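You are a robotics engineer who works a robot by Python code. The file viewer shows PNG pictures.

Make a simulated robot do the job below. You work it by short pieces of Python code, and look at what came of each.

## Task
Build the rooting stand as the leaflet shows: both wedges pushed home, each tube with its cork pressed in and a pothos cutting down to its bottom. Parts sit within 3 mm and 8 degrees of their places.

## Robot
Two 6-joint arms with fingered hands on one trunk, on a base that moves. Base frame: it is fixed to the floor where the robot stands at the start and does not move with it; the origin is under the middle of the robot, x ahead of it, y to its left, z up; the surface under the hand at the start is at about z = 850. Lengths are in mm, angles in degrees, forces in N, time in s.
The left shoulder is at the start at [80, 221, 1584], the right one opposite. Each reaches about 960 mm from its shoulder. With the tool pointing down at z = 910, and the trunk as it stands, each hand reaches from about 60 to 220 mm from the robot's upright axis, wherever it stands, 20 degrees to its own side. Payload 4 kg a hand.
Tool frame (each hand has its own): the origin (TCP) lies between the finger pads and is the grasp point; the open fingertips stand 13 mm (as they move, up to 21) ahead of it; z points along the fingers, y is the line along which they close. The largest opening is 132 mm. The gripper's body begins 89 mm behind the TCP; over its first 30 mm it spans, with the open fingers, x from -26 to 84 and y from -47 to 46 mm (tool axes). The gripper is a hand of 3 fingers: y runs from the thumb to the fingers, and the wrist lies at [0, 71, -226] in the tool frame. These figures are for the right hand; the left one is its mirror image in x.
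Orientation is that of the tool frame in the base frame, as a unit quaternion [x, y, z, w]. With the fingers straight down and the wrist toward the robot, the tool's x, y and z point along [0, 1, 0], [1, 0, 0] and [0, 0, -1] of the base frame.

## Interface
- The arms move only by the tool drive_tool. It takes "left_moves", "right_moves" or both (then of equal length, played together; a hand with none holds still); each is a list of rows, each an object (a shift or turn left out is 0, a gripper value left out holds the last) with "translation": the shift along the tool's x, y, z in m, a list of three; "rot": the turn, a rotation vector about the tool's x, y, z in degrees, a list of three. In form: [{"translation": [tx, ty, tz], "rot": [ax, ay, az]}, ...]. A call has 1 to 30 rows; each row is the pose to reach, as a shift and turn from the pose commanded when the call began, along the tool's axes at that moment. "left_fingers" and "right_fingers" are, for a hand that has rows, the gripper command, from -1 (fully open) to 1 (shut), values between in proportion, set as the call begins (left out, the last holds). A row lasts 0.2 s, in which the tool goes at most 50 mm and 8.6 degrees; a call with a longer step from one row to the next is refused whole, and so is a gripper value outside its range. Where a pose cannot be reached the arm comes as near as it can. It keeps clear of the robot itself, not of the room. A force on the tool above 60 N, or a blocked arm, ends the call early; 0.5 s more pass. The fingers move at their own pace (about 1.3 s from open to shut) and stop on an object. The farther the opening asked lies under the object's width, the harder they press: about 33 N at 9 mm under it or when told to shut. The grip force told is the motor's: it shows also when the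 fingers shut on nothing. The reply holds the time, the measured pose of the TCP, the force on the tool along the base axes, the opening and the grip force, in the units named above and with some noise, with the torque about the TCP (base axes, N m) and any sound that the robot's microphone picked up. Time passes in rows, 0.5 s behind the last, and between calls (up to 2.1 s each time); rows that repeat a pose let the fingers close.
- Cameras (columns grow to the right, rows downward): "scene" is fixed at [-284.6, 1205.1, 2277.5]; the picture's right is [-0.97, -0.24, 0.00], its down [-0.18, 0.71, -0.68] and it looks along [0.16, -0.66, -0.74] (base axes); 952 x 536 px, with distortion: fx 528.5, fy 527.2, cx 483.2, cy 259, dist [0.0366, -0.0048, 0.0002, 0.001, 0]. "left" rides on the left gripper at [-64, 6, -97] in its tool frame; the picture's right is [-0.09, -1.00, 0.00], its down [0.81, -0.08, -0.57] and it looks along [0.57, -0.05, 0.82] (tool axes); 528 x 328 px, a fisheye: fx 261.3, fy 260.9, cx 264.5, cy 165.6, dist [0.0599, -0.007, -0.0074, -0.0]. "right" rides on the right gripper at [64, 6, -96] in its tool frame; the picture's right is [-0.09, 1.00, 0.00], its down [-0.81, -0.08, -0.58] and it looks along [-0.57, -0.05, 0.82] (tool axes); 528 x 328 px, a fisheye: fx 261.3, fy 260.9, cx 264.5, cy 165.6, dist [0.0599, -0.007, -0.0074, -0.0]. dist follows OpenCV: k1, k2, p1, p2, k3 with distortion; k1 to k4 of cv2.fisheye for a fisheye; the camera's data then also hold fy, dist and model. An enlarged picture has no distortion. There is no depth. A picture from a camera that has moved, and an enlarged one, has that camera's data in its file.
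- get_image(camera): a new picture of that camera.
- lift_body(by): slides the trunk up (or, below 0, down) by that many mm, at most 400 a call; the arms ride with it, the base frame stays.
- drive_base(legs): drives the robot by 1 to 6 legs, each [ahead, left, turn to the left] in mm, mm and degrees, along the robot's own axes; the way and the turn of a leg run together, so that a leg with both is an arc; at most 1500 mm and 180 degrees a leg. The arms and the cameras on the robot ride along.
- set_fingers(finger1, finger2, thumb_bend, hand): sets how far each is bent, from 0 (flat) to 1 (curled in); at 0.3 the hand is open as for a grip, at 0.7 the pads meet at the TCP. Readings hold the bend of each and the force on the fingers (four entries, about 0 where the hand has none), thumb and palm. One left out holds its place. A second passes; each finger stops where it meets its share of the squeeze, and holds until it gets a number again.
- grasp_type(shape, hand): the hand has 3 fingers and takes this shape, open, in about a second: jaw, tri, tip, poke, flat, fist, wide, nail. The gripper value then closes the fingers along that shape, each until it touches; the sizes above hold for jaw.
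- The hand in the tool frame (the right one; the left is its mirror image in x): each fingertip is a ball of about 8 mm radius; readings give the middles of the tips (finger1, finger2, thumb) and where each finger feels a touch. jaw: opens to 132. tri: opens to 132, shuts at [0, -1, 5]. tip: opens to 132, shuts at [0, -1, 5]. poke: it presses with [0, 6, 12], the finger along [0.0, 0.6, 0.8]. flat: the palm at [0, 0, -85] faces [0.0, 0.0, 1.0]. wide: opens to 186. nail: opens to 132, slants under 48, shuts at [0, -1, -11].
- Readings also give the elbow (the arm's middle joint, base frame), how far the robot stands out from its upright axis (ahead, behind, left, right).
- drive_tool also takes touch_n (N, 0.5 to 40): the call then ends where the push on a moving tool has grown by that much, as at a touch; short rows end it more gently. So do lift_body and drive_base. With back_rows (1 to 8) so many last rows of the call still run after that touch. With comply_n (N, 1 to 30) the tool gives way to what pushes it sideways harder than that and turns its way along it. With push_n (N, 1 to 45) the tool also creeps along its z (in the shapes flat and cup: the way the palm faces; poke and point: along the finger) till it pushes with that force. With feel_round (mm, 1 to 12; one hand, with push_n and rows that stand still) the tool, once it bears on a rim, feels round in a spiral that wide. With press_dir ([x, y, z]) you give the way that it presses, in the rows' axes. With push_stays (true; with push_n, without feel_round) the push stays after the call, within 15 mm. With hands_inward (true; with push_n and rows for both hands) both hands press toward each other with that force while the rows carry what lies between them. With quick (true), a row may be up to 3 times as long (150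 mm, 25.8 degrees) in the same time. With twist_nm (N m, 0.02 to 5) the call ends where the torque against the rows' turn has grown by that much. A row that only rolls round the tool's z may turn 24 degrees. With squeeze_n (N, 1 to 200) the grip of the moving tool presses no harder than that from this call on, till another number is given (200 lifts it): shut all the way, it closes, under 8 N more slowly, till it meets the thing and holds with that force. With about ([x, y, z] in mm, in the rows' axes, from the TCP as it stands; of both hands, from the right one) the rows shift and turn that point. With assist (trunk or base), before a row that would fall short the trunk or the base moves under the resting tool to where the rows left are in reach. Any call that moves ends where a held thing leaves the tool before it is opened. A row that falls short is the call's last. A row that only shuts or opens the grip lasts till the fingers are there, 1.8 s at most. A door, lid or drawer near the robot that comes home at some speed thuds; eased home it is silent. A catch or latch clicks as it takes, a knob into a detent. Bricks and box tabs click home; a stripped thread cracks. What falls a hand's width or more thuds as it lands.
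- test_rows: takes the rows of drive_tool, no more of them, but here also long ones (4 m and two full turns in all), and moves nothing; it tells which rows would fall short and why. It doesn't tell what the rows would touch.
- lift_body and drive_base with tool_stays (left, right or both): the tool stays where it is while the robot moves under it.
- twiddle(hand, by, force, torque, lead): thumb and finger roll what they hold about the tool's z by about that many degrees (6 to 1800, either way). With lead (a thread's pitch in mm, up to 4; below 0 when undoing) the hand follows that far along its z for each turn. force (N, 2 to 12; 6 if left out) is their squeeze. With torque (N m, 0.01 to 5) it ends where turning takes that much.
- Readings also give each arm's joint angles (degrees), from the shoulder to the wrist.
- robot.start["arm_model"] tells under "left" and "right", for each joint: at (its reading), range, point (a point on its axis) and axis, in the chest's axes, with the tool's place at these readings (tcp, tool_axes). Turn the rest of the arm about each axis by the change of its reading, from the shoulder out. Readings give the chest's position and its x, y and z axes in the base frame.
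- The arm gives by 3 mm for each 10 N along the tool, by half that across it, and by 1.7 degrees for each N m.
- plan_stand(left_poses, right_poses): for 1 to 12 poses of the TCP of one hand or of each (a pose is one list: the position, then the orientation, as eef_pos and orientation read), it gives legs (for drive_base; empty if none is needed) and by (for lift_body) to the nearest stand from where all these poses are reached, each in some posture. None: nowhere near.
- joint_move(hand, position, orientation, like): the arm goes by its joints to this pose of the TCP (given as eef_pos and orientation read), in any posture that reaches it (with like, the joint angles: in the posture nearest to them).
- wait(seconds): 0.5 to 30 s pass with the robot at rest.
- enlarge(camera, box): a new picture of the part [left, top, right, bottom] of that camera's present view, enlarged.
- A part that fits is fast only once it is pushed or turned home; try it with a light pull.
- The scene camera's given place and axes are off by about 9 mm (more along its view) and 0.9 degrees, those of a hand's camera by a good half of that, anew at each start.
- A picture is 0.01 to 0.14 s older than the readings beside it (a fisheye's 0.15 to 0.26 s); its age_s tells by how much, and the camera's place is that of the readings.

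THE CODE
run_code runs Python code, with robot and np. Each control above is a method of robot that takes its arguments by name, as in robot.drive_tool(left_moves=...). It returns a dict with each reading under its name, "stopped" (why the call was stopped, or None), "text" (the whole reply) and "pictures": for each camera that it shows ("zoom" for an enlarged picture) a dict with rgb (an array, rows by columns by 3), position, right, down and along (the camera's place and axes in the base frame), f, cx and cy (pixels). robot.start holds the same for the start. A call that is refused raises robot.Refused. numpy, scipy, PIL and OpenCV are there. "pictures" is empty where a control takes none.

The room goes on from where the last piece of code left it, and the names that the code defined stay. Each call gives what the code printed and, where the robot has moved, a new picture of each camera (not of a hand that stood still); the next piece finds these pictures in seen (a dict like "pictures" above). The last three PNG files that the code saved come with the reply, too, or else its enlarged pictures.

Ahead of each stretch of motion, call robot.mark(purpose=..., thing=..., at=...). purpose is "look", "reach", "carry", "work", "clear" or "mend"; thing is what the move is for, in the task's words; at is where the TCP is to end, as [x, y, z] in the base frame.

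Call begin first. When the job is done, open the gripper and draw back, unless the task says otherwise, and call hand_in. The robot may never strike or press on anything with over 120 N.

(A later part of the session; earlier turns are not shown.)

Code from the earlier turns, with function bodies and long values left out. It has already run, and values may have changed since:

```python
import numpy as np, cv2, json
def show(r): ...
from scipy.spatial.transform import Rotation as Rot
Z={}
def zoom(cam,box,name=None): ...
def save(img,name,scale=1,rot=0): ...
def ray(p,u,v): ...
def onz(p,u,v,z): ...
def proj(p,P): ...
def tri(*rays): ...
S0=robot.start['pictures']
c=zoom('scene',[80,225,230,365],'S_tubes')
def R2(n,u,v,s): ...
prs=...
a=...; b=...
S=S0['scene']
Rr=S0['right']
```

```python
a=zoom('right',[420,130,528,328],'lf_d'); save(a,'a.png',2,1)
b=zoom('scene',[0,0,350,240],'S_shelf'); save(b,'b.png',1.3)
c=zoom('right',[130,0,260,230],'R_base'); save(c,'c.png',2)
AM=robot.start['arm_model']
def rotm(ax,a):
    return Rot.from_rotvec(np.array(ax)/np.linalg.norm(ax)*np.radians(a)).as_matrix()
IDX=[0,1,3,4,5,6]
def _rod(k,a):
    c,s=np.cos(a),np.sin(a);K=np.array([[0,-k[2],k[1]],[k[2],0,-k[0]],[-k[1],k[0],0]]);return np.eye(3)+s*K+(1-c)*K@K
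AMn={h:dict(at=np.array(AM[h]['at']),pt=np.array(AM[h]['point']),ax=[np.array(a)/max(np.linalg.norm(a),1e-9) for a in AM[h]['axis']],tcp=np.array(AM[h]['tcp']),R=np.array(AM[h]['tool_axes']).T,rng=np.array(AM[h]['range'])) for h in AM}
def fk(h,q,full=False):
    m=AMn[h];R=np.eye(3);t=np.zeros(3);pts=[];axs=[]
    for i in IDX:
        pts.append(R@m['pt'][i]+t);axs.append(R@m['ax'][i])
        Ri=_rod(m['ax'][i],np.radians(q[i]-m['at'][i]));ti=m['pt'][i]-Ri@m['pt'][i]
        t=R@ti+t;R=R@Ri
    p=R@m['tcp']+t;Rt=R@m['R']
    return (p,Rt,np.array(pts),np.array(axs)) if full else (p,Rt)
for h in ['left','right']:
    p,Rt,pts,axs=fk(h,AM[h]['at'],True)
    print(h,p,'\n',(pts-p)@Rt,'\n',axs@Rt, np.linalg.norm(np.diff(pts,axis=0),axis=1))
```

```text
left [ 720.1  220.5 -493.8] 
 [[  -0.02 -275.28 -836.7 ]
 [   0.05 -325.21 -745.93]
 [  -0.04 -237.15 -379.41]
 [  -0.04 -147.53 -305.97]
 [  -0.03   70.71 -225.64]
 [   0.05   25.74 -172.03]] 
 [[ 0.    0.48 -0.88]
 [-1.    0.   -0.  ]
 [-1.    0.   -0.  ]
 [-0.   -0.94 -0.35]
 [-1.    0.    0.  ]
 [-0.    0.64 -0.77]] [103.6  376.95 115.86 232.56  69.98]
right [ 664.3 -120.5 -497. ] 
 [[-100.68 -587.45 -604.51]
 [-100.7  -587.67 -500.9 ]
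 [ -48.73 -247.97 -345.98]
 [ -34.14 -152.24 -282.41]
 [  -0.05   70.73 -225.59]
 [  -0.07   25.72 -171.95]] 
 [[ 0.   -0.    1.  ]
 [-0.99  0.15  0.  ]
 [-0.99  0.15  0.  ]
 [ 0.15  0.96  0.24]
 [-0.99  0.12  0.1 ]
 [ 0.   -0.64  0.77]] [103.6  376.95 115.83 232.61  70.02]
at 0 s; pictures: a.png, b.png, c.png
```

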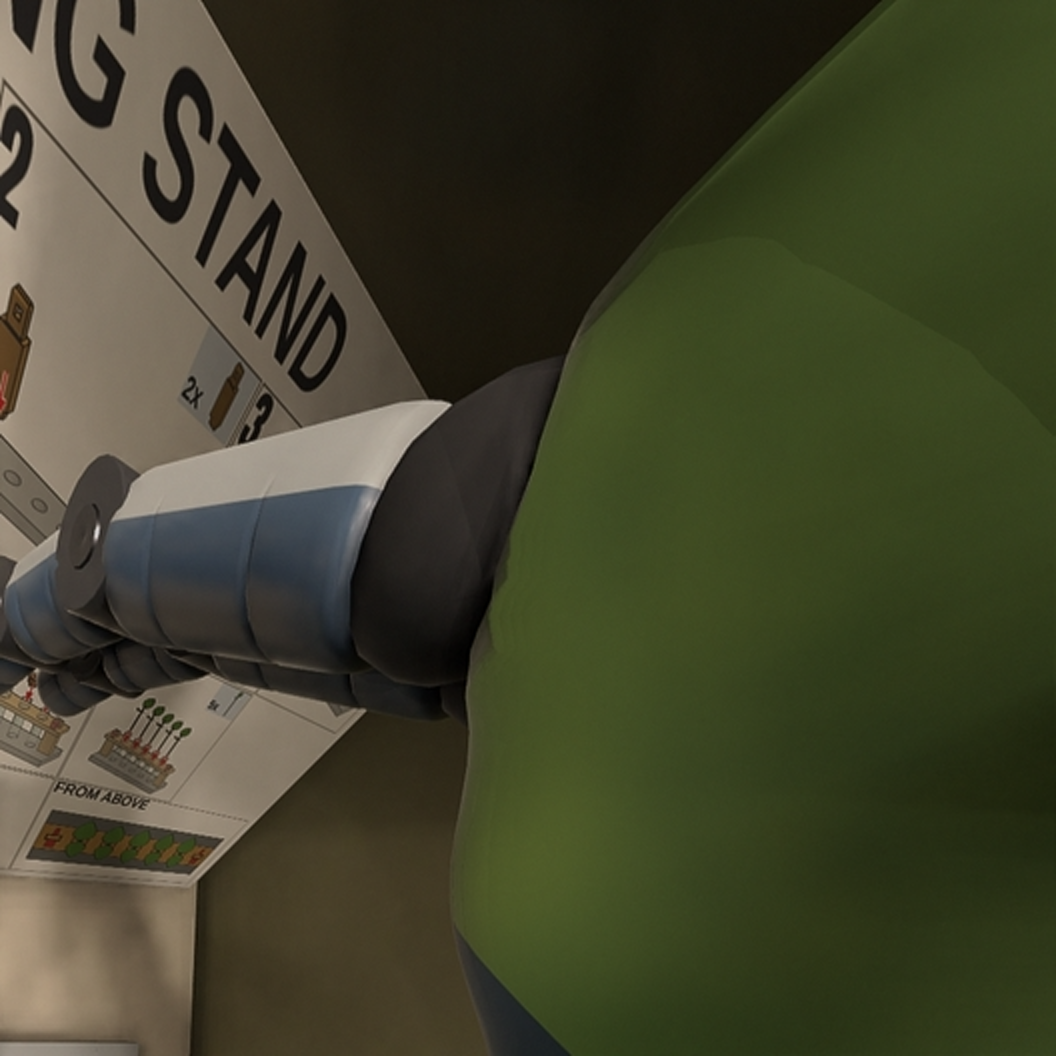

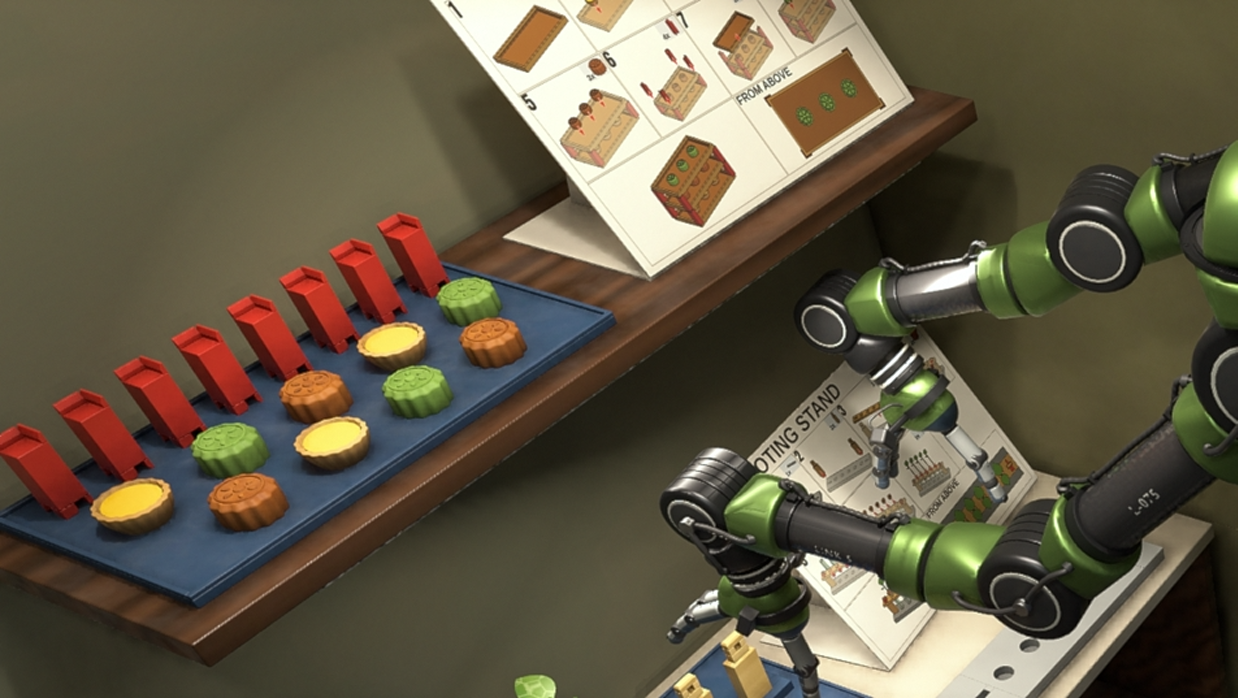

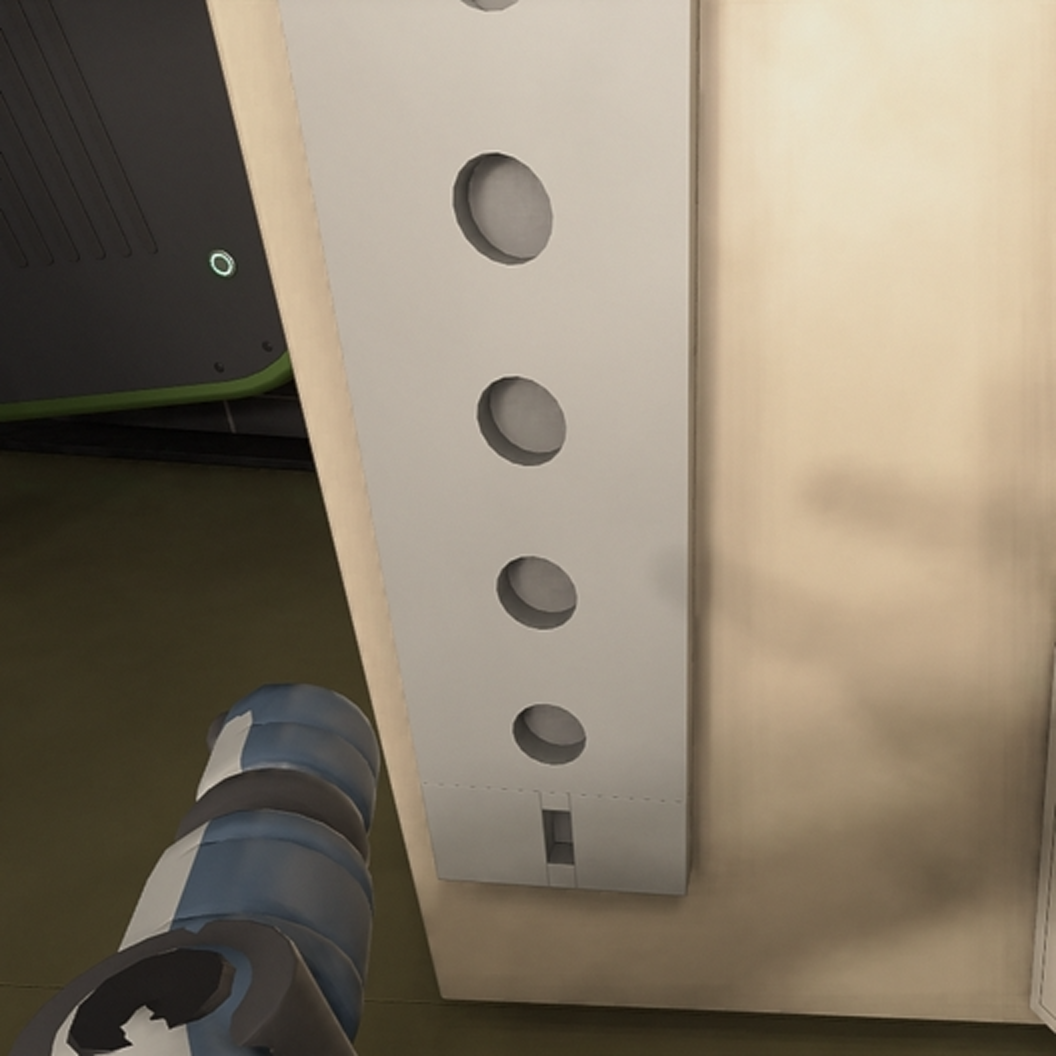

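```python
a=zoom('left',[90,55,280,265],'L_tubes'); save(a,'a.png',2)
b=zoom('left',[280,105,440,300],'L_rail'); save(b,'b.png',2)
c=zoom('right',[120,0,330,60],'R_near'); save(c,'c.png',2)
for i in range(3):
    r=robot.get_image(camera='left'); p=r['pictures']['left']; print(p['position'],p['along'],r.get('left_eef_pos'))
print(r['text'])
```

```text
[ 686.   156.5 1171.9] [ 0.35  0.57 -0.74] None
[ 686.   156.5 1171.9] [ 0.35  0.57 -0.74] None
[ 686.   156.5 1171.9] [ 0.35  0.57 -0.74] None
taken
at 0 s; pictures: a.png, b.png, c.png
```

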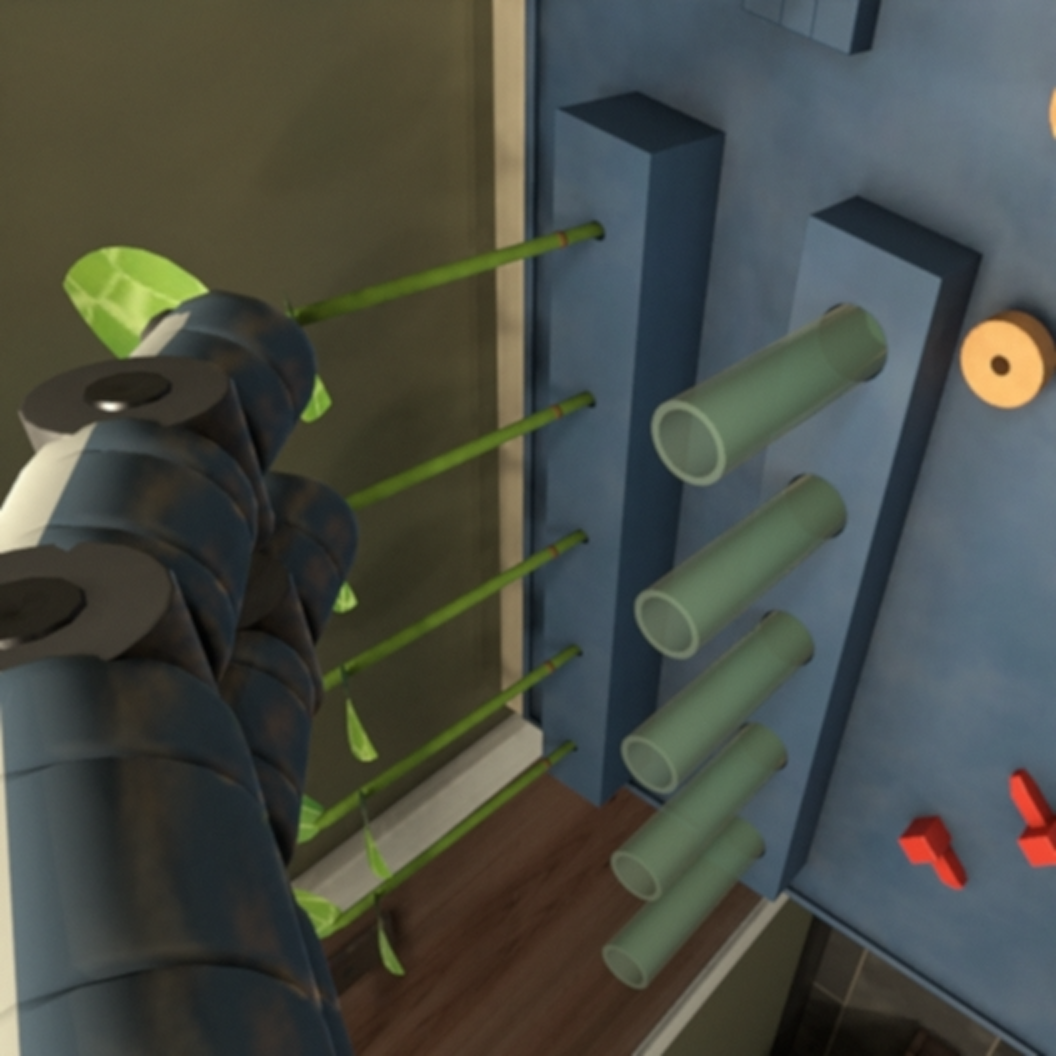

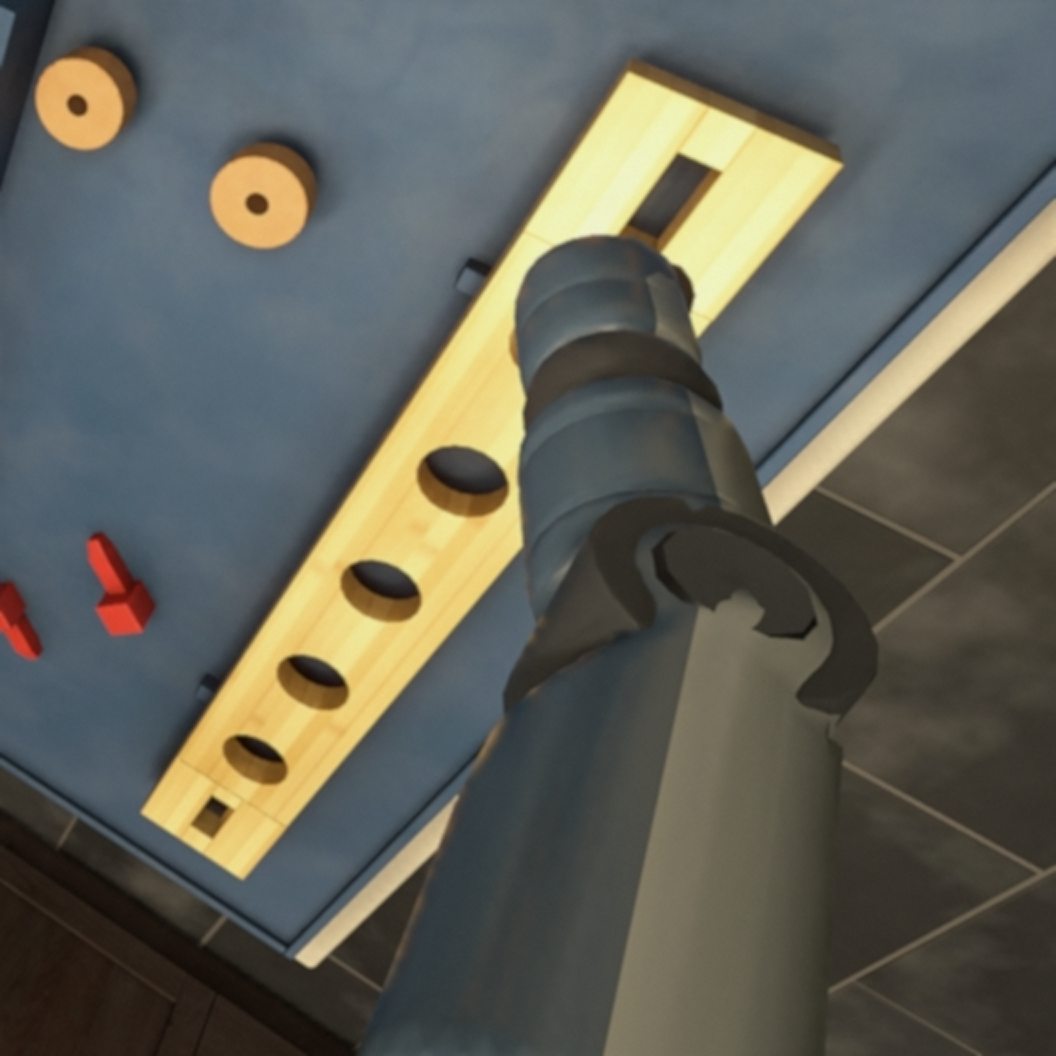

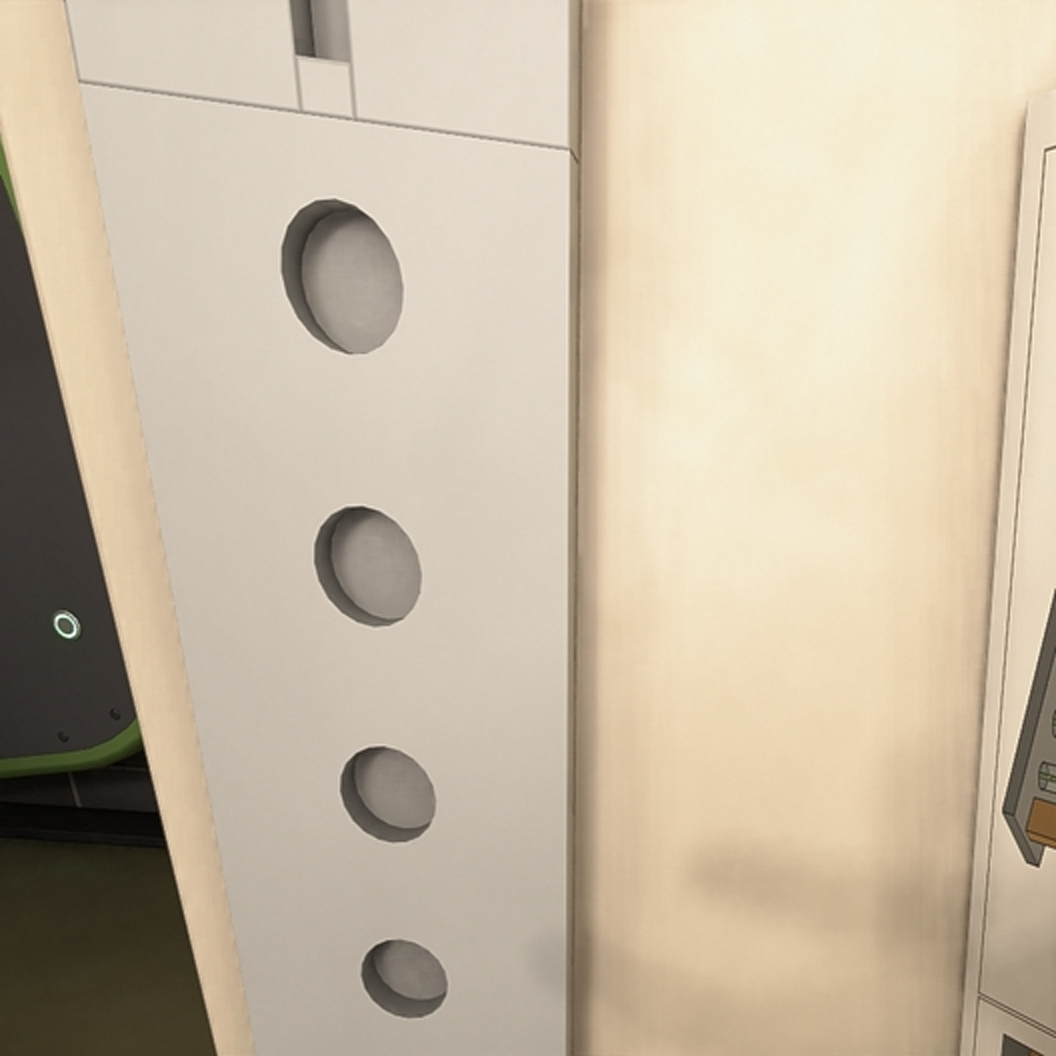

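```python
a=zoom('right',[120,0,480,200],'R_wide'); print(a['f'],a['cx'],a['cy']); save(a,'a.png',2)
b=zoom('left',[380,0,528,80],'L_E'); save(b,'b.png',1.5)
c=zoom('scene',[290,170,415,270],'S_base'); save(c,'c.png',1.3)
```

```text
275.3 191.3 370.6
at 0 s; pictures: a.png, b.png, c.png
```

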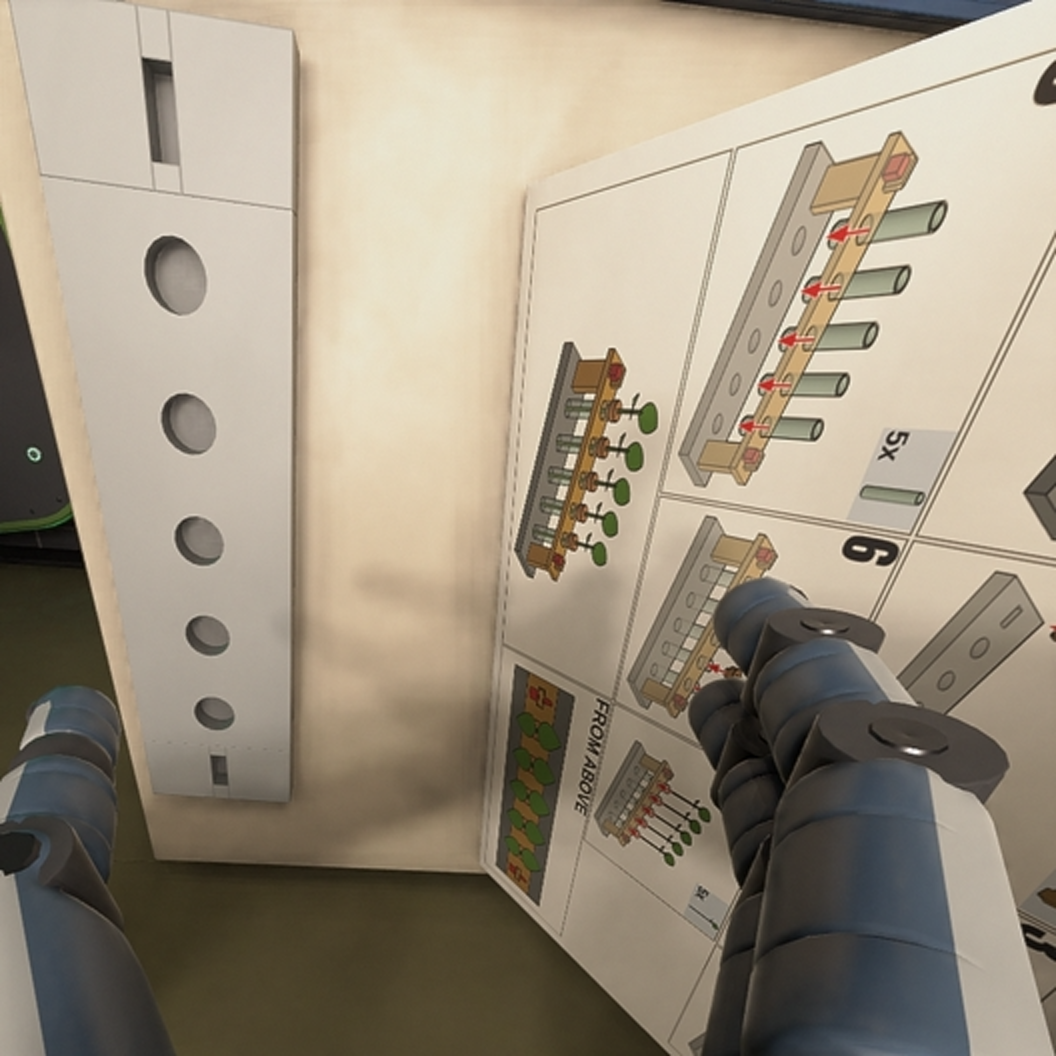

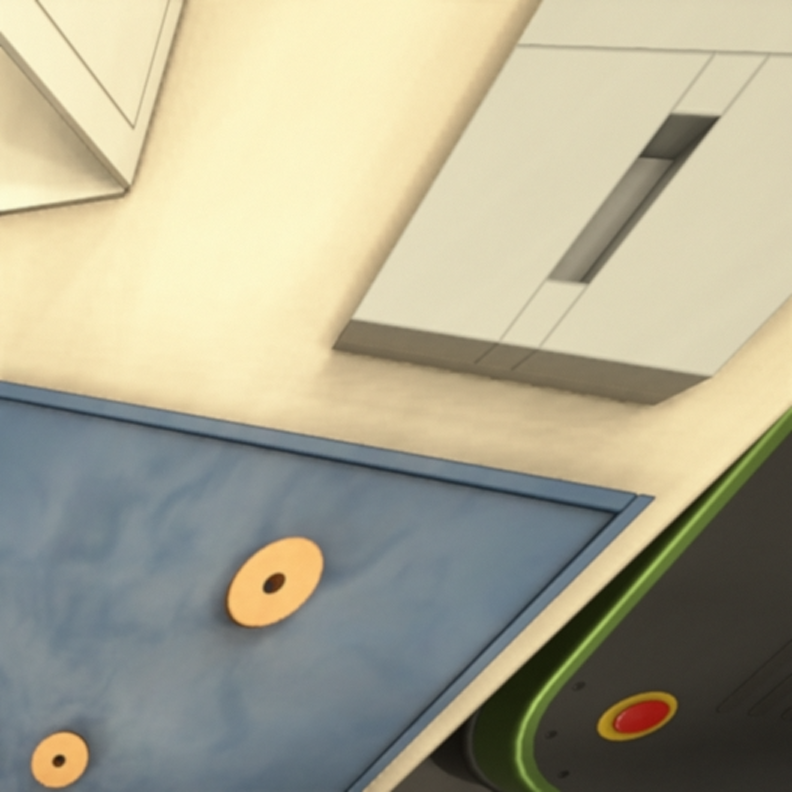

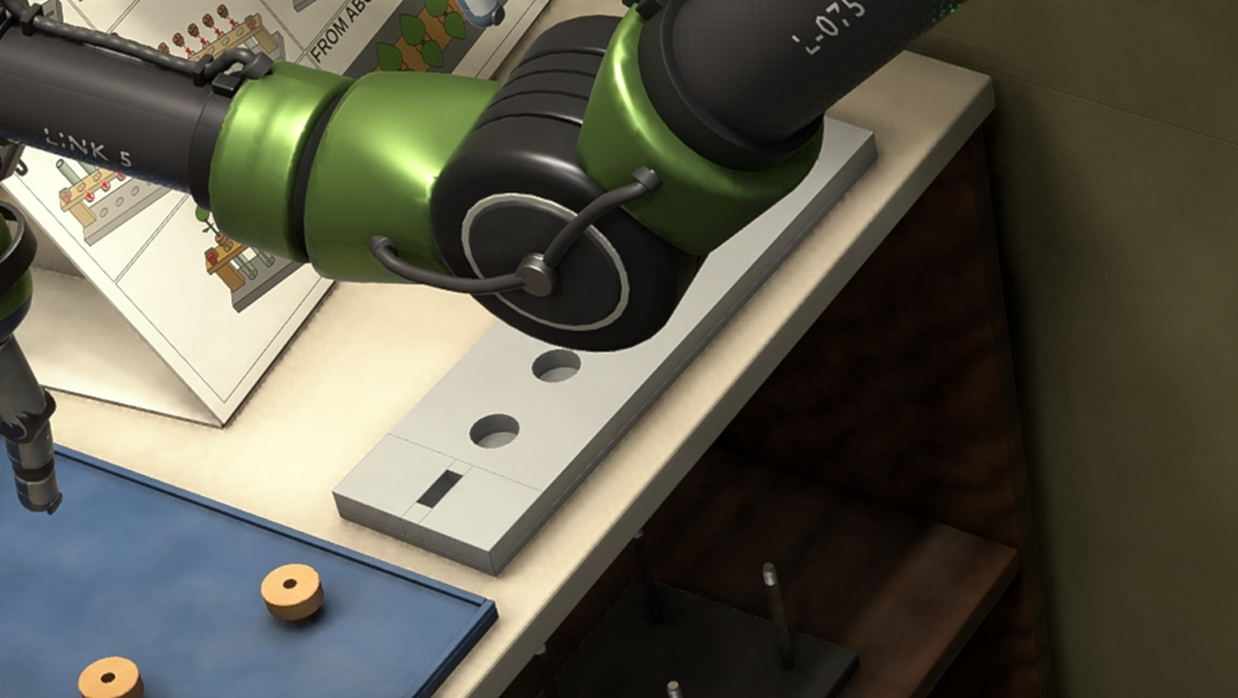

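```python
from scipy.optimize import least_squares
CAMOF={'L':'left','R':'right','S':'scene'}
OBS=[]   # (pic name, point, u, v, sigma px)
def add(pic,s,sig=1.0,**pts):
    global OBS
    for k,(u,v) in pts.items():
        OBS=[o for o in OBS if not(o[0]==pic and o[1]==k)]
        OBS.append((pic,k,(u+0.5)/s-0.5,(v+0.5)/s-0.5,sig))
def camR(p):
    M=np.array([p['right'],p['down'],p['along']],float).T
    U,_,Vt=np.linalg.svd(M);return U@Vt
CAL={c:np.zeros(6) for c in ['left','right','scene']}
def corr(p,cam,cal=None):
    cal=CAL[cam] if cal is None else cal
    R=camR(p);q=dict(p);Rn=R@Rot.from_rotvec(np.radians(cal[3:])).as_matrix()
    q['position']=np.array(p['position'])+R@cal[:3];q['right'],q['down'],q['along']=Rn.T
    return q
def C(n): return corr(Z[n],CAMOF[n[0]])
PT={}
CONS=[]  # functions (P, extra)->residual list
def bundle(verbose=True,extra0={}):
    names=sorted({o[1] for o in OBS})
    for k in names:
        if k not in PT:
            rs=[ray(C(o[0]),o[2],o[3]) for o in OBS if o[1]==k]
            shots={tuple(np.round(r[0])) for r in rs}
            PT[k]=tri(*rs)[0] if len(shots)>1 else rs[0][0]+rs[0][1]*(880-rs[0][0][2])/rs[0][1][2]
    ex=dict(extra0); exn=list(ex)
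    shots=sorted({(o[0][0],tuple(Z[o[0]]['position'])) for o in OBS if o[0][0]!='S'})
    si={s:i for i,s in enumerate(shots)}
    cams=['left','right','scene']
    pi=np.array([names.index(o[1]) for o in OBS]);ci=np.array([cams.index(CAMOF[o[0][0]]) for o in OBS])
    sh=np.array([si.get((o[0][0],tuple(Z[o[0]]['position'])),len(shots)) for o in OBS])
    Rs=np.array([camR(Z[o[0]]) for o in OBS]);Ps=np.array([Z[o[0]]['position'] for o in OBS])
    f=np.array([Z[o[0]]['f'] for o in OBS]);cc=np.array([[Z[o[0]]['cx'],Z[o[0]]['cy']] for o in OBS]);uv=np.array([o[2:4] for o in OBS]);sg=np.array([o[4] for o in OBS])
    ns=len(shots);n=len(names)
    P0=np.array([PT[k] for k in names])
    x0=np.concatenate([np.concatenate([CAL[c] for c in cams]),np.zeros(6*ns),P0.ravel(),[ex[k] for k in exn]])
    pri=np.array([3,3,3,.35,.35,.35]*2+[6,6,12,.6,.6,.6])
    def res(x,split=False):
        cal=x[:18].reshape(3,6);sx=np.vstack([x[18:18+6*ns].reshape(-1,6),np.zeros(6)]);P=x[18+6*ns:18+6*ns+3*n].reshape(-1,3);e=dict(zip(exn,x[18+6*ns+3*n:]))
        d=cal[ci]+sx[sh]
        c=np.einsum('nji,nj->ni',Rs,P[pi]-Ps)-d[:,:3]
        c=Rot.from_rotvec(np.radians(d[:,3:])).inv().apply(c)
        r=(cc+f[:,None]*c[:,:2]/c[:,2:]-uv)/sg[:,None]
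        Pd=dict(zip(names,P))
        cs=np.concatenate([np.atleast_1d(g(Pd,e)) for g in CONS]) if CONS else np.zeros(0)
        if split: return r,cs,Pd,e,cal,sx
        return np.concatenate([r.ravel(),x[:18]/pri,(sx[:-1]/np.array(SHOT_SIG)).ravel(),(P-P0).ravel()/300,cs])
    sol=least_squares(res,x0,loss='soft_l1',f_scale=2.0,x_scale='jac')
    r,cs,Pd,e,cal,sx=res(sol.x,True)
    for i,c in enumerate(cams): CAL[c]=cal[i].copy()
    PT.update({k:v.copy() for k,v in Pd.items()})
    try: sd=np.sqrt(np.diag(np.linalg.inv(sol.jac.T@sol.jac)))
    except: sd=np.zeros(len(x0))
    global SD,SHOTX
    SD=dict(zip(names,sd[18+6*ns:18+6*ns+3*n].reshape(-1,3)));SHOTX={s:sx[i] for s,i in si.items()}
    if verbose:
        print('rms',np.sqrt((r**2).mean()).round(2),'cons max',np.abs(cs).max().round(2) if len(cs) else None)
        for i,c in enumerate(cams): print(c,cal[i],'+-',sd[6*i:6*i+6])
        for o,ri in zip(OBS,r):
            if np.abs(ri).max()>2.5: print('  bad',o[0],o[1],ri*o[4])
        print({k:round(float(v),2) for k,v in e.items()})
    return e
SHOT_SIG=[.3,.3,.3,.08,.08,.08]
add('L_cork',2,corkA=(310,339),corkB=(866,310),corkC=(162,717),corkD=(418,857),rail_fr=(947,668),th_nr_top=(74,586),th_nr_bot=(135,549))
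add('S_post',1.5,corkA=(646,523),corkB=(868,526),corkC=(497,661),corkD=(616,715),corkE=(1089,412),rail_fr=(877,637),rail_nr=(979,674),
    p1_sh_nl=(419,339),p1_sh_nr=(484,277),p1_sh_fl=(389,324),p1_b_nl=(479,451),p1_b_nr=(541,394),ph_nl_top=(467,501),ph_nl_bot=(476,517),ph_fl_top=(391,470),
    p2_sh_nl=(555,213),p2_sh_nr=(616,155),p2_sh_fl=(526,198),p2_b_nl=(607,325),p2_b_nr=(668,271),
    tube1=(293,486),tube2=(157,612),th_nr_top=(482,589),mat_nr=(1336,433),cut1_b=(166,535),b_fl=(1141,301),b_nl=(1331,374),b_nl_bot=(1339,402),b_fl_bot=(1149,329),lf_l=(1008,221),bh1=(1339,227))
add('L_post',2,p1_sh_nl=(443,606),p1_sh_nr=(475,218),p1_sh_fr=(345,169),p1_sh_fl=(324,555),p1_b_nl=(775,569),p1_b_nr=(826,245),ph_nl_top=(817,757),ph_nl_bot=(864,747),ph_fl_top=(585,659),ch_fr_top=(182,875),ch_nr_top=(386,973),ch_nr_bot=(547,928))
add('L_wedge',2,w1_h=(261,620),w2_h=(705,625),w1_t=(410,759),w2_t=(615,354))
add('S_wedge',1.5,w1_h=(508,335),w2_h=(768,268),w1_t=(531,452),w2_t=(767,200),rail_fl=(627,614),rail_nl=(779,686),rh5=(906,422),rh4=(1054,259),rh3=(1195,103),th_nl_top=(82,470),th_nl_bot=(130,529))
add('L_rail',2,rail_fr=(629,70),rail_nr=(843,165),rail_fl=(141,812),rail_nl=(244,879),rh5=(255,759),rh4=(313,682),rh3=(381,590),rh2=(463,481),corkC=(77,105),corkD=(257,204),mat_nl=(291,953))
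add('L_tubes',2,tube1=(688,441),tube2=(666,624),tube3=(650,764),tube4=(637,874),tube5=(626,964),cut1_b=(600,230),cut2_b=(590,400),cut3_b=(584,537),cut4_b=(576,651),cut5_b=(573,746),ch_nr_top=(653,153),ch_fr_top=(557,109),ch_nr_bot=(724,131),th_nr_top=(940,276),th_nr_bot=(981,254),corkC=(1000,365))
add('S_tubes',1.5,tube1=(1016,215),tube2=(924,302),tube3=(827,393),tube4=(724,489),tube5=(616,591),cut1_b=(931,248),cut2_b=(840,331),cut3_b=(746,419),cut4_b=(646,511),cut5_b=(542,608),rh2=(1302,493),rh1=(1367,422),rh3=(1234,568),rh4=(1164,647),rh5=(1090,728))
add('L_E',1.5,corkE=(274,583),corkB=(59,761),mat_nr=(655,497),b_fl=(351,319),b_nl=(713,376),b_fl_bot=(333,348),b_nl_bot=(652,404),lf_l=(129,190),m1_fl=(548,280),m1_nl=(587,283),m1_fr=(673,113),m1_nr=(721,117),bl_f=(519,44))
add('S_base',1.3,b_fl=(333,492),b_nl=(489,552),b_nl_bot=(496,575),b_fl_bot=(339,515),bh1=(494,431),bh2=(556,366),b_nr=(873,131),tbl_nr=(991,76),m1_fl=(416,501),m1_nl=(433,508),m1_fr=(447,469),m1_nr=(464,475),bl_f=(388,434),bl_n=(541,491),mat_nr=(495,601),lf_l=(224,427))
add('R_wide',2,b_fl=(293,30),m1_fl=(173,61),m1_nl=(141,57),m1_fr=(180,164),m1_nr=(151,161),bl_f=(293,210),bl_n=(41,174),bh1=(176,275),bh2=(189,424),bh3=(199,540),bh4=(208,635),bh5=(214,714),b_nr=(154,794),b_fr=(289,802),tbl_nr=(156,859),lf_l=(527,190),lf_r=(481,867))
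add('R_base',2,bh2=(503,208),bh3=(521,420),bh4=(537,592),bh5=(549,734),b_nr=(438,879),b_fr=(686,895),tbl_nr=(441,998),m2_nl=(542,809),m2_fl=(572,811),m2_nr=(547,863),m2_fr=(575,865))
add('R_near',2,bh1=(342,276),bh2=(368,566),bh3=(388,794),bh4=(405,978),bl_f=(570,150),bl_n=(79,81),m1_nr=(296,56),m1_fr=(350,62))
def samez(keys,var,s=0.2):
    return lambda P,e:[(P[k][2]-e[var])/s for k in keys if k in P]
CONS=[samez(['b_fl','b_nl','b_nr','b_fr','bl_f','bl_n']+['bh%d'%i for i in range(1,6)]+['m%d_%s'%(i,c) for i in (1,2) for c in ('nl','fl','nr','fr')],'zb'),
 samez(['b_fl_bot','b_nl_bot','tbl_nr'],'zt',0.4),samez(['lf_l','lf_r'],'zt',2),samez(['cork'+c for c in 'ABCDE'],'zc'),samez(['rail_fr','rail_nr','rail_fl','rail_nl']+['rh%d'%i for i in range(1,6)],'zr'),
 samez(['tube%d'%i for i in range(1,6)],'ztube'),samez(['cut%d_b'%i for i in range(1,6)]+['ch_nr_top','ch_fr_top'],'zch',.5),samez(['th_nr_bot','th_nl_bot','ch_nr_bot','ph_nl_bot'],'zm',.4),samez(['mat_nr','mat_nl'],'zrim',.4),
 samez(['p%d_sh_%s'%(i,c) for i in (1,2) for c in ('nl','fl','nr','fr')],'zsh',.4),samez(['p1_b_nl','p1_b_nr','p2_b_nl','p2_b_nr','ph_nl_top','ph_fl_top'],'zph',.4),samez(['w1_h','w2_h'],'zw',.4),samez(['w1_t','w2_t'],'zwt',.4),samez(['th_nr_top','th_nl_top'],'zth',.4),
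 lambda P,e:[(e['zt']-850)/10]]
EX=dict(zb=870,zt=850,zc=875,zr=870,ztube=960,zch=890,zm=855,zrim=858,zsh=930,zph=868,zw=868,zwt=862,zth=880)
EX=bundle(extra0=EX)
TH=np.radians(-11.4)
def T(P):
    P=np.array(P,float);c,s=np.cos(TH),np.sin(TH);return np.array([c*P[0]+s*P[1],-s*P[0]+c*P[1],P[2]])
def B(n,u,z):
    c,s=np.cos(TH),np.sin(TH);return np.array([c*n-s*u,s*n+c*u,z],float)
for k in sorted(PT): print(k,PT[k],T(PT[k]),SD[k])
```

```text
rms 0.49 cons max 0.66
left [-0.86  0.36 -2.42 -0.31  0.34 -0.14] +- [2.21 2.23 2.36 0.16 0.21 0.18]
right [-0.32  0.33  0.67  0.06  0.25  0.19] +- [2.38 2.36 2.21 0.22 0.29 0.27]
scene [-3.74  8.93  1.13 -0.35  0.13 -0.68] +- [ 5.34  5.63 10.5   0.13  0.16  0.2 ]
  bad S_wedge w1_t [-2.73 -1.38]
{'zb': 864.32, 'zt': 844.37, 'zc': 873.23, 'zr': 872.04, 'ztube': 968.14, 'zch': 892.99, 'zm': 852.44, 'zrim': 855.07, 'zsh': 936.02, 'zph': 865.02, 'zw': 867.68, 'zwt': 857.32, 'zth': 881.64}
b_fl [657.44  45.56 864.2 ] [635.46 174.61 864.2 ] [2.46 2.31 2.91]
b_fl_bot [658.12  45.13 844.63] [636.21 174.32 844.63] [2.51 2.35 3.04]
b_fr [ 585.31 -321.86  864.32] [ 637.38 -199.82  864.32] [2.92 3.73 2.91]
b_nl [558.6   64.69 864.26] [534.79 173.83 864.26] [2.49 2.31 2.91]
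b_nl_bot [559.65  64.1  844.37] [535.94 173.45 844.37] [2.51 2.32 3.02]
b_nr [ 486.97 -303.27  864.36] [ 537.3  -201.03  864.36] [3.05 3.5  2.91]
bh1 [593.84 -17.63 864.32] [585.61 100.09 864.32] [2.49 2.37 2.91]
bh2 [583.07 -73.03 864.31] [586.    43.66 864.31] [2.53 2.46 2.91]
bh3 [ 572.06 -128.33  864.32] [586.13 -12.72 864.32] [2.59 2.63 2.91]
bh4 [ 561.4  -183.8   864.32] [586.65 -69.2  864.32] [2.68 2.86 2.91]
bh5 [ 550.08 -239.46  864.32] [ 586.56 -126.01  864.32] [2.82 3.19 2.91]
bl_f [648.27  -2.07 864.31] [635.89 126.1  864.31] [2.45 2.34 2.91]
bl_n [549.71  17.63 864.37] [535.38 125.94 864.37] [2.56 2.38 2.91]
ch_fr_top [971.36 253.87 892.99] [902.02 440.86 892.99] [3.34 2.7  3.16]
ch_nr_bot [932.81 260.67 852.44] [862.88 439.9  852.44] [3.31 2.69 3.31]
ch_nr_top [931.56 260.09 892.99] [861.78 439.09 892.99] [3.14 2.66 3.16]
corkA [789.36 223.06 873.24] [729.7  374.68 873.24] [2.66 2.45 2.96]
corkB [699.96 201.16 873.24] [646.39 335.54 873.24] [2.46 2.37 2.96]
corkC [807.68 304.21 873.22] [731.61 457.85 873.22] [2.77 2.63 2.96]
corkD [746.64 316.99 873.23] [669.25 458.31 873.23] [2.63 2.64 2.96]
corkE [642.26 118.9  873.22] [606.09 243.5  873.22] [2.43 2.33 2.96]
cut1_b [957.67 292.1  892.79] [881.04 475.62 892.79] [3.25 2.78 3.13]
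cut2_b [969.38 361.94 893.01] [878.72 546.4  893.01] [3.41 2.98 3.14]
cut3_b [980.65 431.74 892.98] [875.96 617.05 892.98] [3.55 3.2  3.14]
cut4_b [992.83 501.61 893.12] [874.09 687.95 893.12] [3.7  3.46 3.14]
cut5_b [1003.95  571.19  893.06] [871.25 758.36 893.06] [3.87 3.73 3.14]
lf_l [750.27  -1.39 843.59] [735.74 146.94 843.59] [2.63 2.42 3.15]
lf_r [ 732.43 -429.81  844.37] [ 802.94 -276.55  844.37] [3.72 5.82 3.63]
m1_fl [610.96  41.82 864.34] [590.64 161.75 864.34] [2.45 2.32 2.91]
m1_fr [605.72  14.99 864.38] [590.81 134.42 864.38] [2.46 2.33 2.91]
m1_nl [600.7   43.68 864.33] [580.21 161.55 864.33] [2.46 2.32 2.91]
m1_nr [595.21  17.09 864.29] [580.09 134.4  864.29] [2.47 2.33 2.91]
m2_fl [ 549.55 -274.9   864.32] [ 593.05 -160.85  864.32] [2.91 3.43 2.91]
m2_fr [ 543.8  -301.71  864.32] [ 592.71 -188.27  864.32] [2.98 3.61 2.91]
m2_nl [ 538.21 -272.82  864.32] [ 581.52 -161.06  864.32] [2.94 3.42 2.91]
m2_nr [ 532.82 -299.58  864.32] [ 581.52 -188.35  864.32] [3.   3.6  2.91]
mat_nl [647.76 692.47 855.07] [498.11 806.85 855.07] [3.32 5.03 3.05]
mat_nr [546.26  89.03 855.07] [517.89 195.25 855.07] [2.51 2.33 2.99]
p1_b_nl [883.22 200.77 865.27] [826.11 371.38 865.27] [2.95 2.51 3.19]
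p1_b_nr [877.43 163.29 865.07] [827.84 333.5  865.07] [2.91 2.47 3.19]
p1_sh_fl [899.93 197.76 936.22] [843.09 371.74 936.22] [2.97 2.51 2.92]
p1_sh_fr [894.06 160.49 936.02] [844.7  334.04 936.02] [2.95 2.47 2.95]
p1_sh_nl [883.13 200.75 935.82] [826.03 371.35 935.82] [2.9  2.49 2.92]
p1_sh_nr [876.86 163.26 936.02] [827.29 333.35 936.02] [2.86 2.45 2.93]
p2_b_nl [872.06 119.4  865.02] [831.25 289.42 865.02] [3.01 2.66 3.2 ]
p2_b_nr [863.96  83.32 865.02] [830.44 252.44 865.02] [2.98 2.67 3.2 ]
p2_sh_fl [886.31 117.03 936.02] [845.7  289.91 936.02] [3.01 2.66 2.95]
p2_sh_nl [869.7  121.89 936.02] [828.45 291.39 936.02] [2.95 2.63 2.95]
p2_sh_nr [863.79  84.01 936.02] [830.14 253.09 936.02] [2.93 2.65 2.95]
ph_fl_top [915.36 217.18 864.95] [854.37 393.82 864.95] [3.1  2.57 3.19]
ph_nl_bot [874.99 223.52 852.44] [813.55 392.06 852.44] [2.96 2.54 3.26]
ph_nl_top [875.16 223.58 864.79] [813.7  392.15 864.79] [2.93 2.54 3.19]
rail_fl [729.75 623.08 872.05] [592.19 755.03 872.05] [3.15 3.8  2.92]
rail_fr [668.23 252.37 871.98] [605.17 379.47 871.98] [2.47 2.45 2.92]
rail_nl [679.65 631.62 872.02] [541.4  753.49 872.02] [3.07 3.84 2.92]
rail_nr [618.57 260.66 872.06] [554.84 377.78 872.06] [2.48 2.49 2.92]
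rh1 [655.66 330.6  872.04] [577.38 453.67 872.04] [2.72 2.85 2.92]
rh2 [664.77 385.71 872.05] [575.41 509.5  872.05] [2.64 2.87 2.92]
rh3 [674.24 441.52 872.03] [573.67 566.08 872.03] [2.71 3.04 2.92]
rh4 [683.4  497.41 872.05] [571.6  622.67 872.05] [2.81 3.26 2.92]
rh5 [692.9  553.23 872.05] [569.88 679.28 872.05] [2.93 3.49 2.92]
tbl_nr [ 449.75 -392.21  844.12] [ 518.4  -295.58  844.12] [3.34 4.08 3.05]
th_nl_bot [886.33 625.62 852.44] [745.19 788.47 852.44] [3.7  3.84 3.31]
th_nl_top [885.87 625.5  881.64] [744.76 788.26 881.64] [3.65 3.84 3.12]
th_nr_bot [828.23 277.99 852.44] [756.95 436.21 852.44] [2.85 2.65 3.31]
th_nr_top [827.91 277.68 881.64] [756.69 435.84 881.64] [2.8  2.59 3.07]
tube1 [858.17 307.88 968.13] [780.39 471.43 968.13] [2.83 2.67 2.75]
tube2 [869.83 377.85 968.18] [777.98 542.32 968.18] [2.95 2.88 2.75]
tube3 [881.16 447.88 968.16] [775.25 613.21 968.16] [3.11 3.16 2.75]
tube4 [893.08 517.5  968.13] [773.17 683.82 968.13] [3.28 3.43 2.75]
tube5 [904.78 587.3  968.11] [770.85 754.55 968.11] [3.46 3.71 2.75]
w1_h [815.62 553.96 867.59] [690.03 704.24 867.59] [3.16 3.5  3.02]
w1_t [796.2  579.64 857.06] [665.92 725.58 857.06] [3.18 3.62 3.06]
w2_h [759.71 517.58 867.77] [642.42 657.53 867.77] [2.95 3.34 2.99]
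w2_t [780.07 493.09 857.58] [667.22 637.55 857.58] [2.96 3.24 3.04]
at 0 s; pictures: none, as the robot has not moved
```

```python
def Rr_(n,u,v,s): return ray(C(n),(u+0.5)/s-0.5,(v+0.5)/s-0.5)
def hit_z(r,z): o,d=r; return o+d*(z-o[2])/d[2]
def hit_n(r,n,ax=0):
    o,d=r; return o+d*(n-T(o)[ax])/T(d)[ax]
print('table far left',T(hit_z(Rr_('S_tubes',325,717,1.5),845)))
print('table far edge',T(hit_z(Rr_('L_tubes',495,200,2),845)))
for nn in (930,950,970):
    P=hit_n(Rr_('S_shelf',905,88,1.3),nn);z=P[2]
    print('shelf back right',T(P),'front right',T(hit_z(Rr_('S_shelf',975,103,1.3),z)),'front left',T(hit_z(Rr_('S_shelf',195,643,1.3),z)),'back mid',T(hit_z(Rr_('S_shelf',445,250,1.3),z)))
Sc=corr(S0['scene'],'scene')
for nm,(u,v) in dict(wallfloor1=(545,343),wallfloor2=(700,413),wallfloor0=(420,302),basefront1=(424,385),basefront2=(440,330)).items():
    print(nm,T(onz(Sc,u,v,0 if 'wall' in nm else 250)))
# cuttings: stem top, on the vertical over the hole
def on_vert(r,P):
    o,d=r; t=((P[:2]-o[:2])@d[:2])/(d[:2]@d[:2]); Q=o+t*d; return Q,np.linalg.norm(Q[:2]-P[:2])
for i,(a,b) in enumerate([((836,90),(855,120)),((738,173),(757,205)),((635,261),(657,293)),((526,355),(550,388)),((409,454),(436,486))]):
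    print(i+1,on_vert(Rr_('S_tubes',*a,1.5),PT['cut%d_b'%(i+1)]),on_vert(Rr_('S_tubes',*b,1.5),PT['cut%d_b'%(i+1)]))
print('post top',on_vert(Rr_('L_post',190,395,2),(PT['p1_sh_fl']+PT['p1_sh_nr'])/2))
for nm,uv in dict(eye_tl=(288,465),eye_tr=(295,362),eye_bl=(349,462),eye_br=(357,360),ten_bl=(418,541),ten_br=(437,271),top_l=(243,556),top_r=(252,264)).items():
    print(nm,T(hit_n(Rr_('L_post',*uv,2),830.3)))
print('leaflet top', T(hit_n(Rr_('S_shelf',915,328,1.3),-295,1)))
print('leaflet top L', [T(hit_n(Rr_('S_shelf',750,468,1.3),uu,1)) for uu in (50,100,150)])
```

```text
table far left [965.42 846.43 845.  ]
table far edge [978.06 519.33 845.  ]
shelf back right [ 930.   -327.03 1376.89] front right [ 825.88 -333.5  1376.89] front left [ 800.18  742.6  1376.89] back mid [1124.16  211.54 1376.89]
shelf back right [ 950.   -347.21 1364.53] front right [ 844.44 -353.76 1364.53] front left [ 818.38  737.22 1364.53] back mid [1146.85  198.81 1364.53]
shelf back right [ 970.   -367.38 1352.17] front right [ 863.   -374.02 1352.17] front left [ 836.59  731.84 1352.17] back mid [1169.53  186.09 1352.17]
wallfloor1 [-170.89 -352.      0.  ]
wallfloor2 [-941.74 -313.35    0.  ]
wallfloor0 [ 529.46 -298.44    0.  ]
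basefront1 [174.68 233.59 250.  ]
basefront2 [249.82 -41.43 250.  ]
1 (array([ 957.89,  292.39, 1028.13]), np.float64(0.3640052028624338)) (array([ 957.58,  291.98, 1003.35]), np.float64(0.15114164963471205))
2 (array([ 969.36,  361.91, 1028.98]), np.float64(0.03756570223465139)) (array([ 969.76,  362.49, 1003.32]), np.float64(0.6718864057909202))
3 (array([ 980.57,  431.61, 1029.71]), np.float64(0.15223214490935127)) (array([ 980.69,  431.81, 1003.57]), np.float64(0.08047683325591426))
4 (array([ 992.64,  501.28, 1029.23]), np.float64(0.37860815709602386)) (array([ 992.91,  501.76, 1002.32]), np.float64(0.17130066009294684))
5 (array([1004.26,  571.8 , 1030.19]), np.float64(0.6817205800248521)) (array([1004.29,  571.86, 1003.42]), np.float64(0.7514935674471335))
post top (array([888.43, 180.21, 967.34]), np.float64(0.3038947903262764))
eye_tl [830.3  357.26 958.14]
eye_tr [830.3  347.69 958.17]
eye_bl [830.3  357.22 948.74]
eye_br [830.3  347.48 948.85]
ten_bl [830.3  365.74 935.99]
ten_br [830.3  339.05 937.47]
top_l [830.3  365.8  963.97]
top_r [830.3  339.22 965.16]
leaflet top [ 992.74 -295.   1029.17]
leaflet top L [array([ 988.76,   50.  , 1017.77]), array([ 919.21,  100.  , 1075.67]), array([ 849.66,  150.  , 1133.57])]
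at 0 s; pictures: none, as the robot has not moved
```

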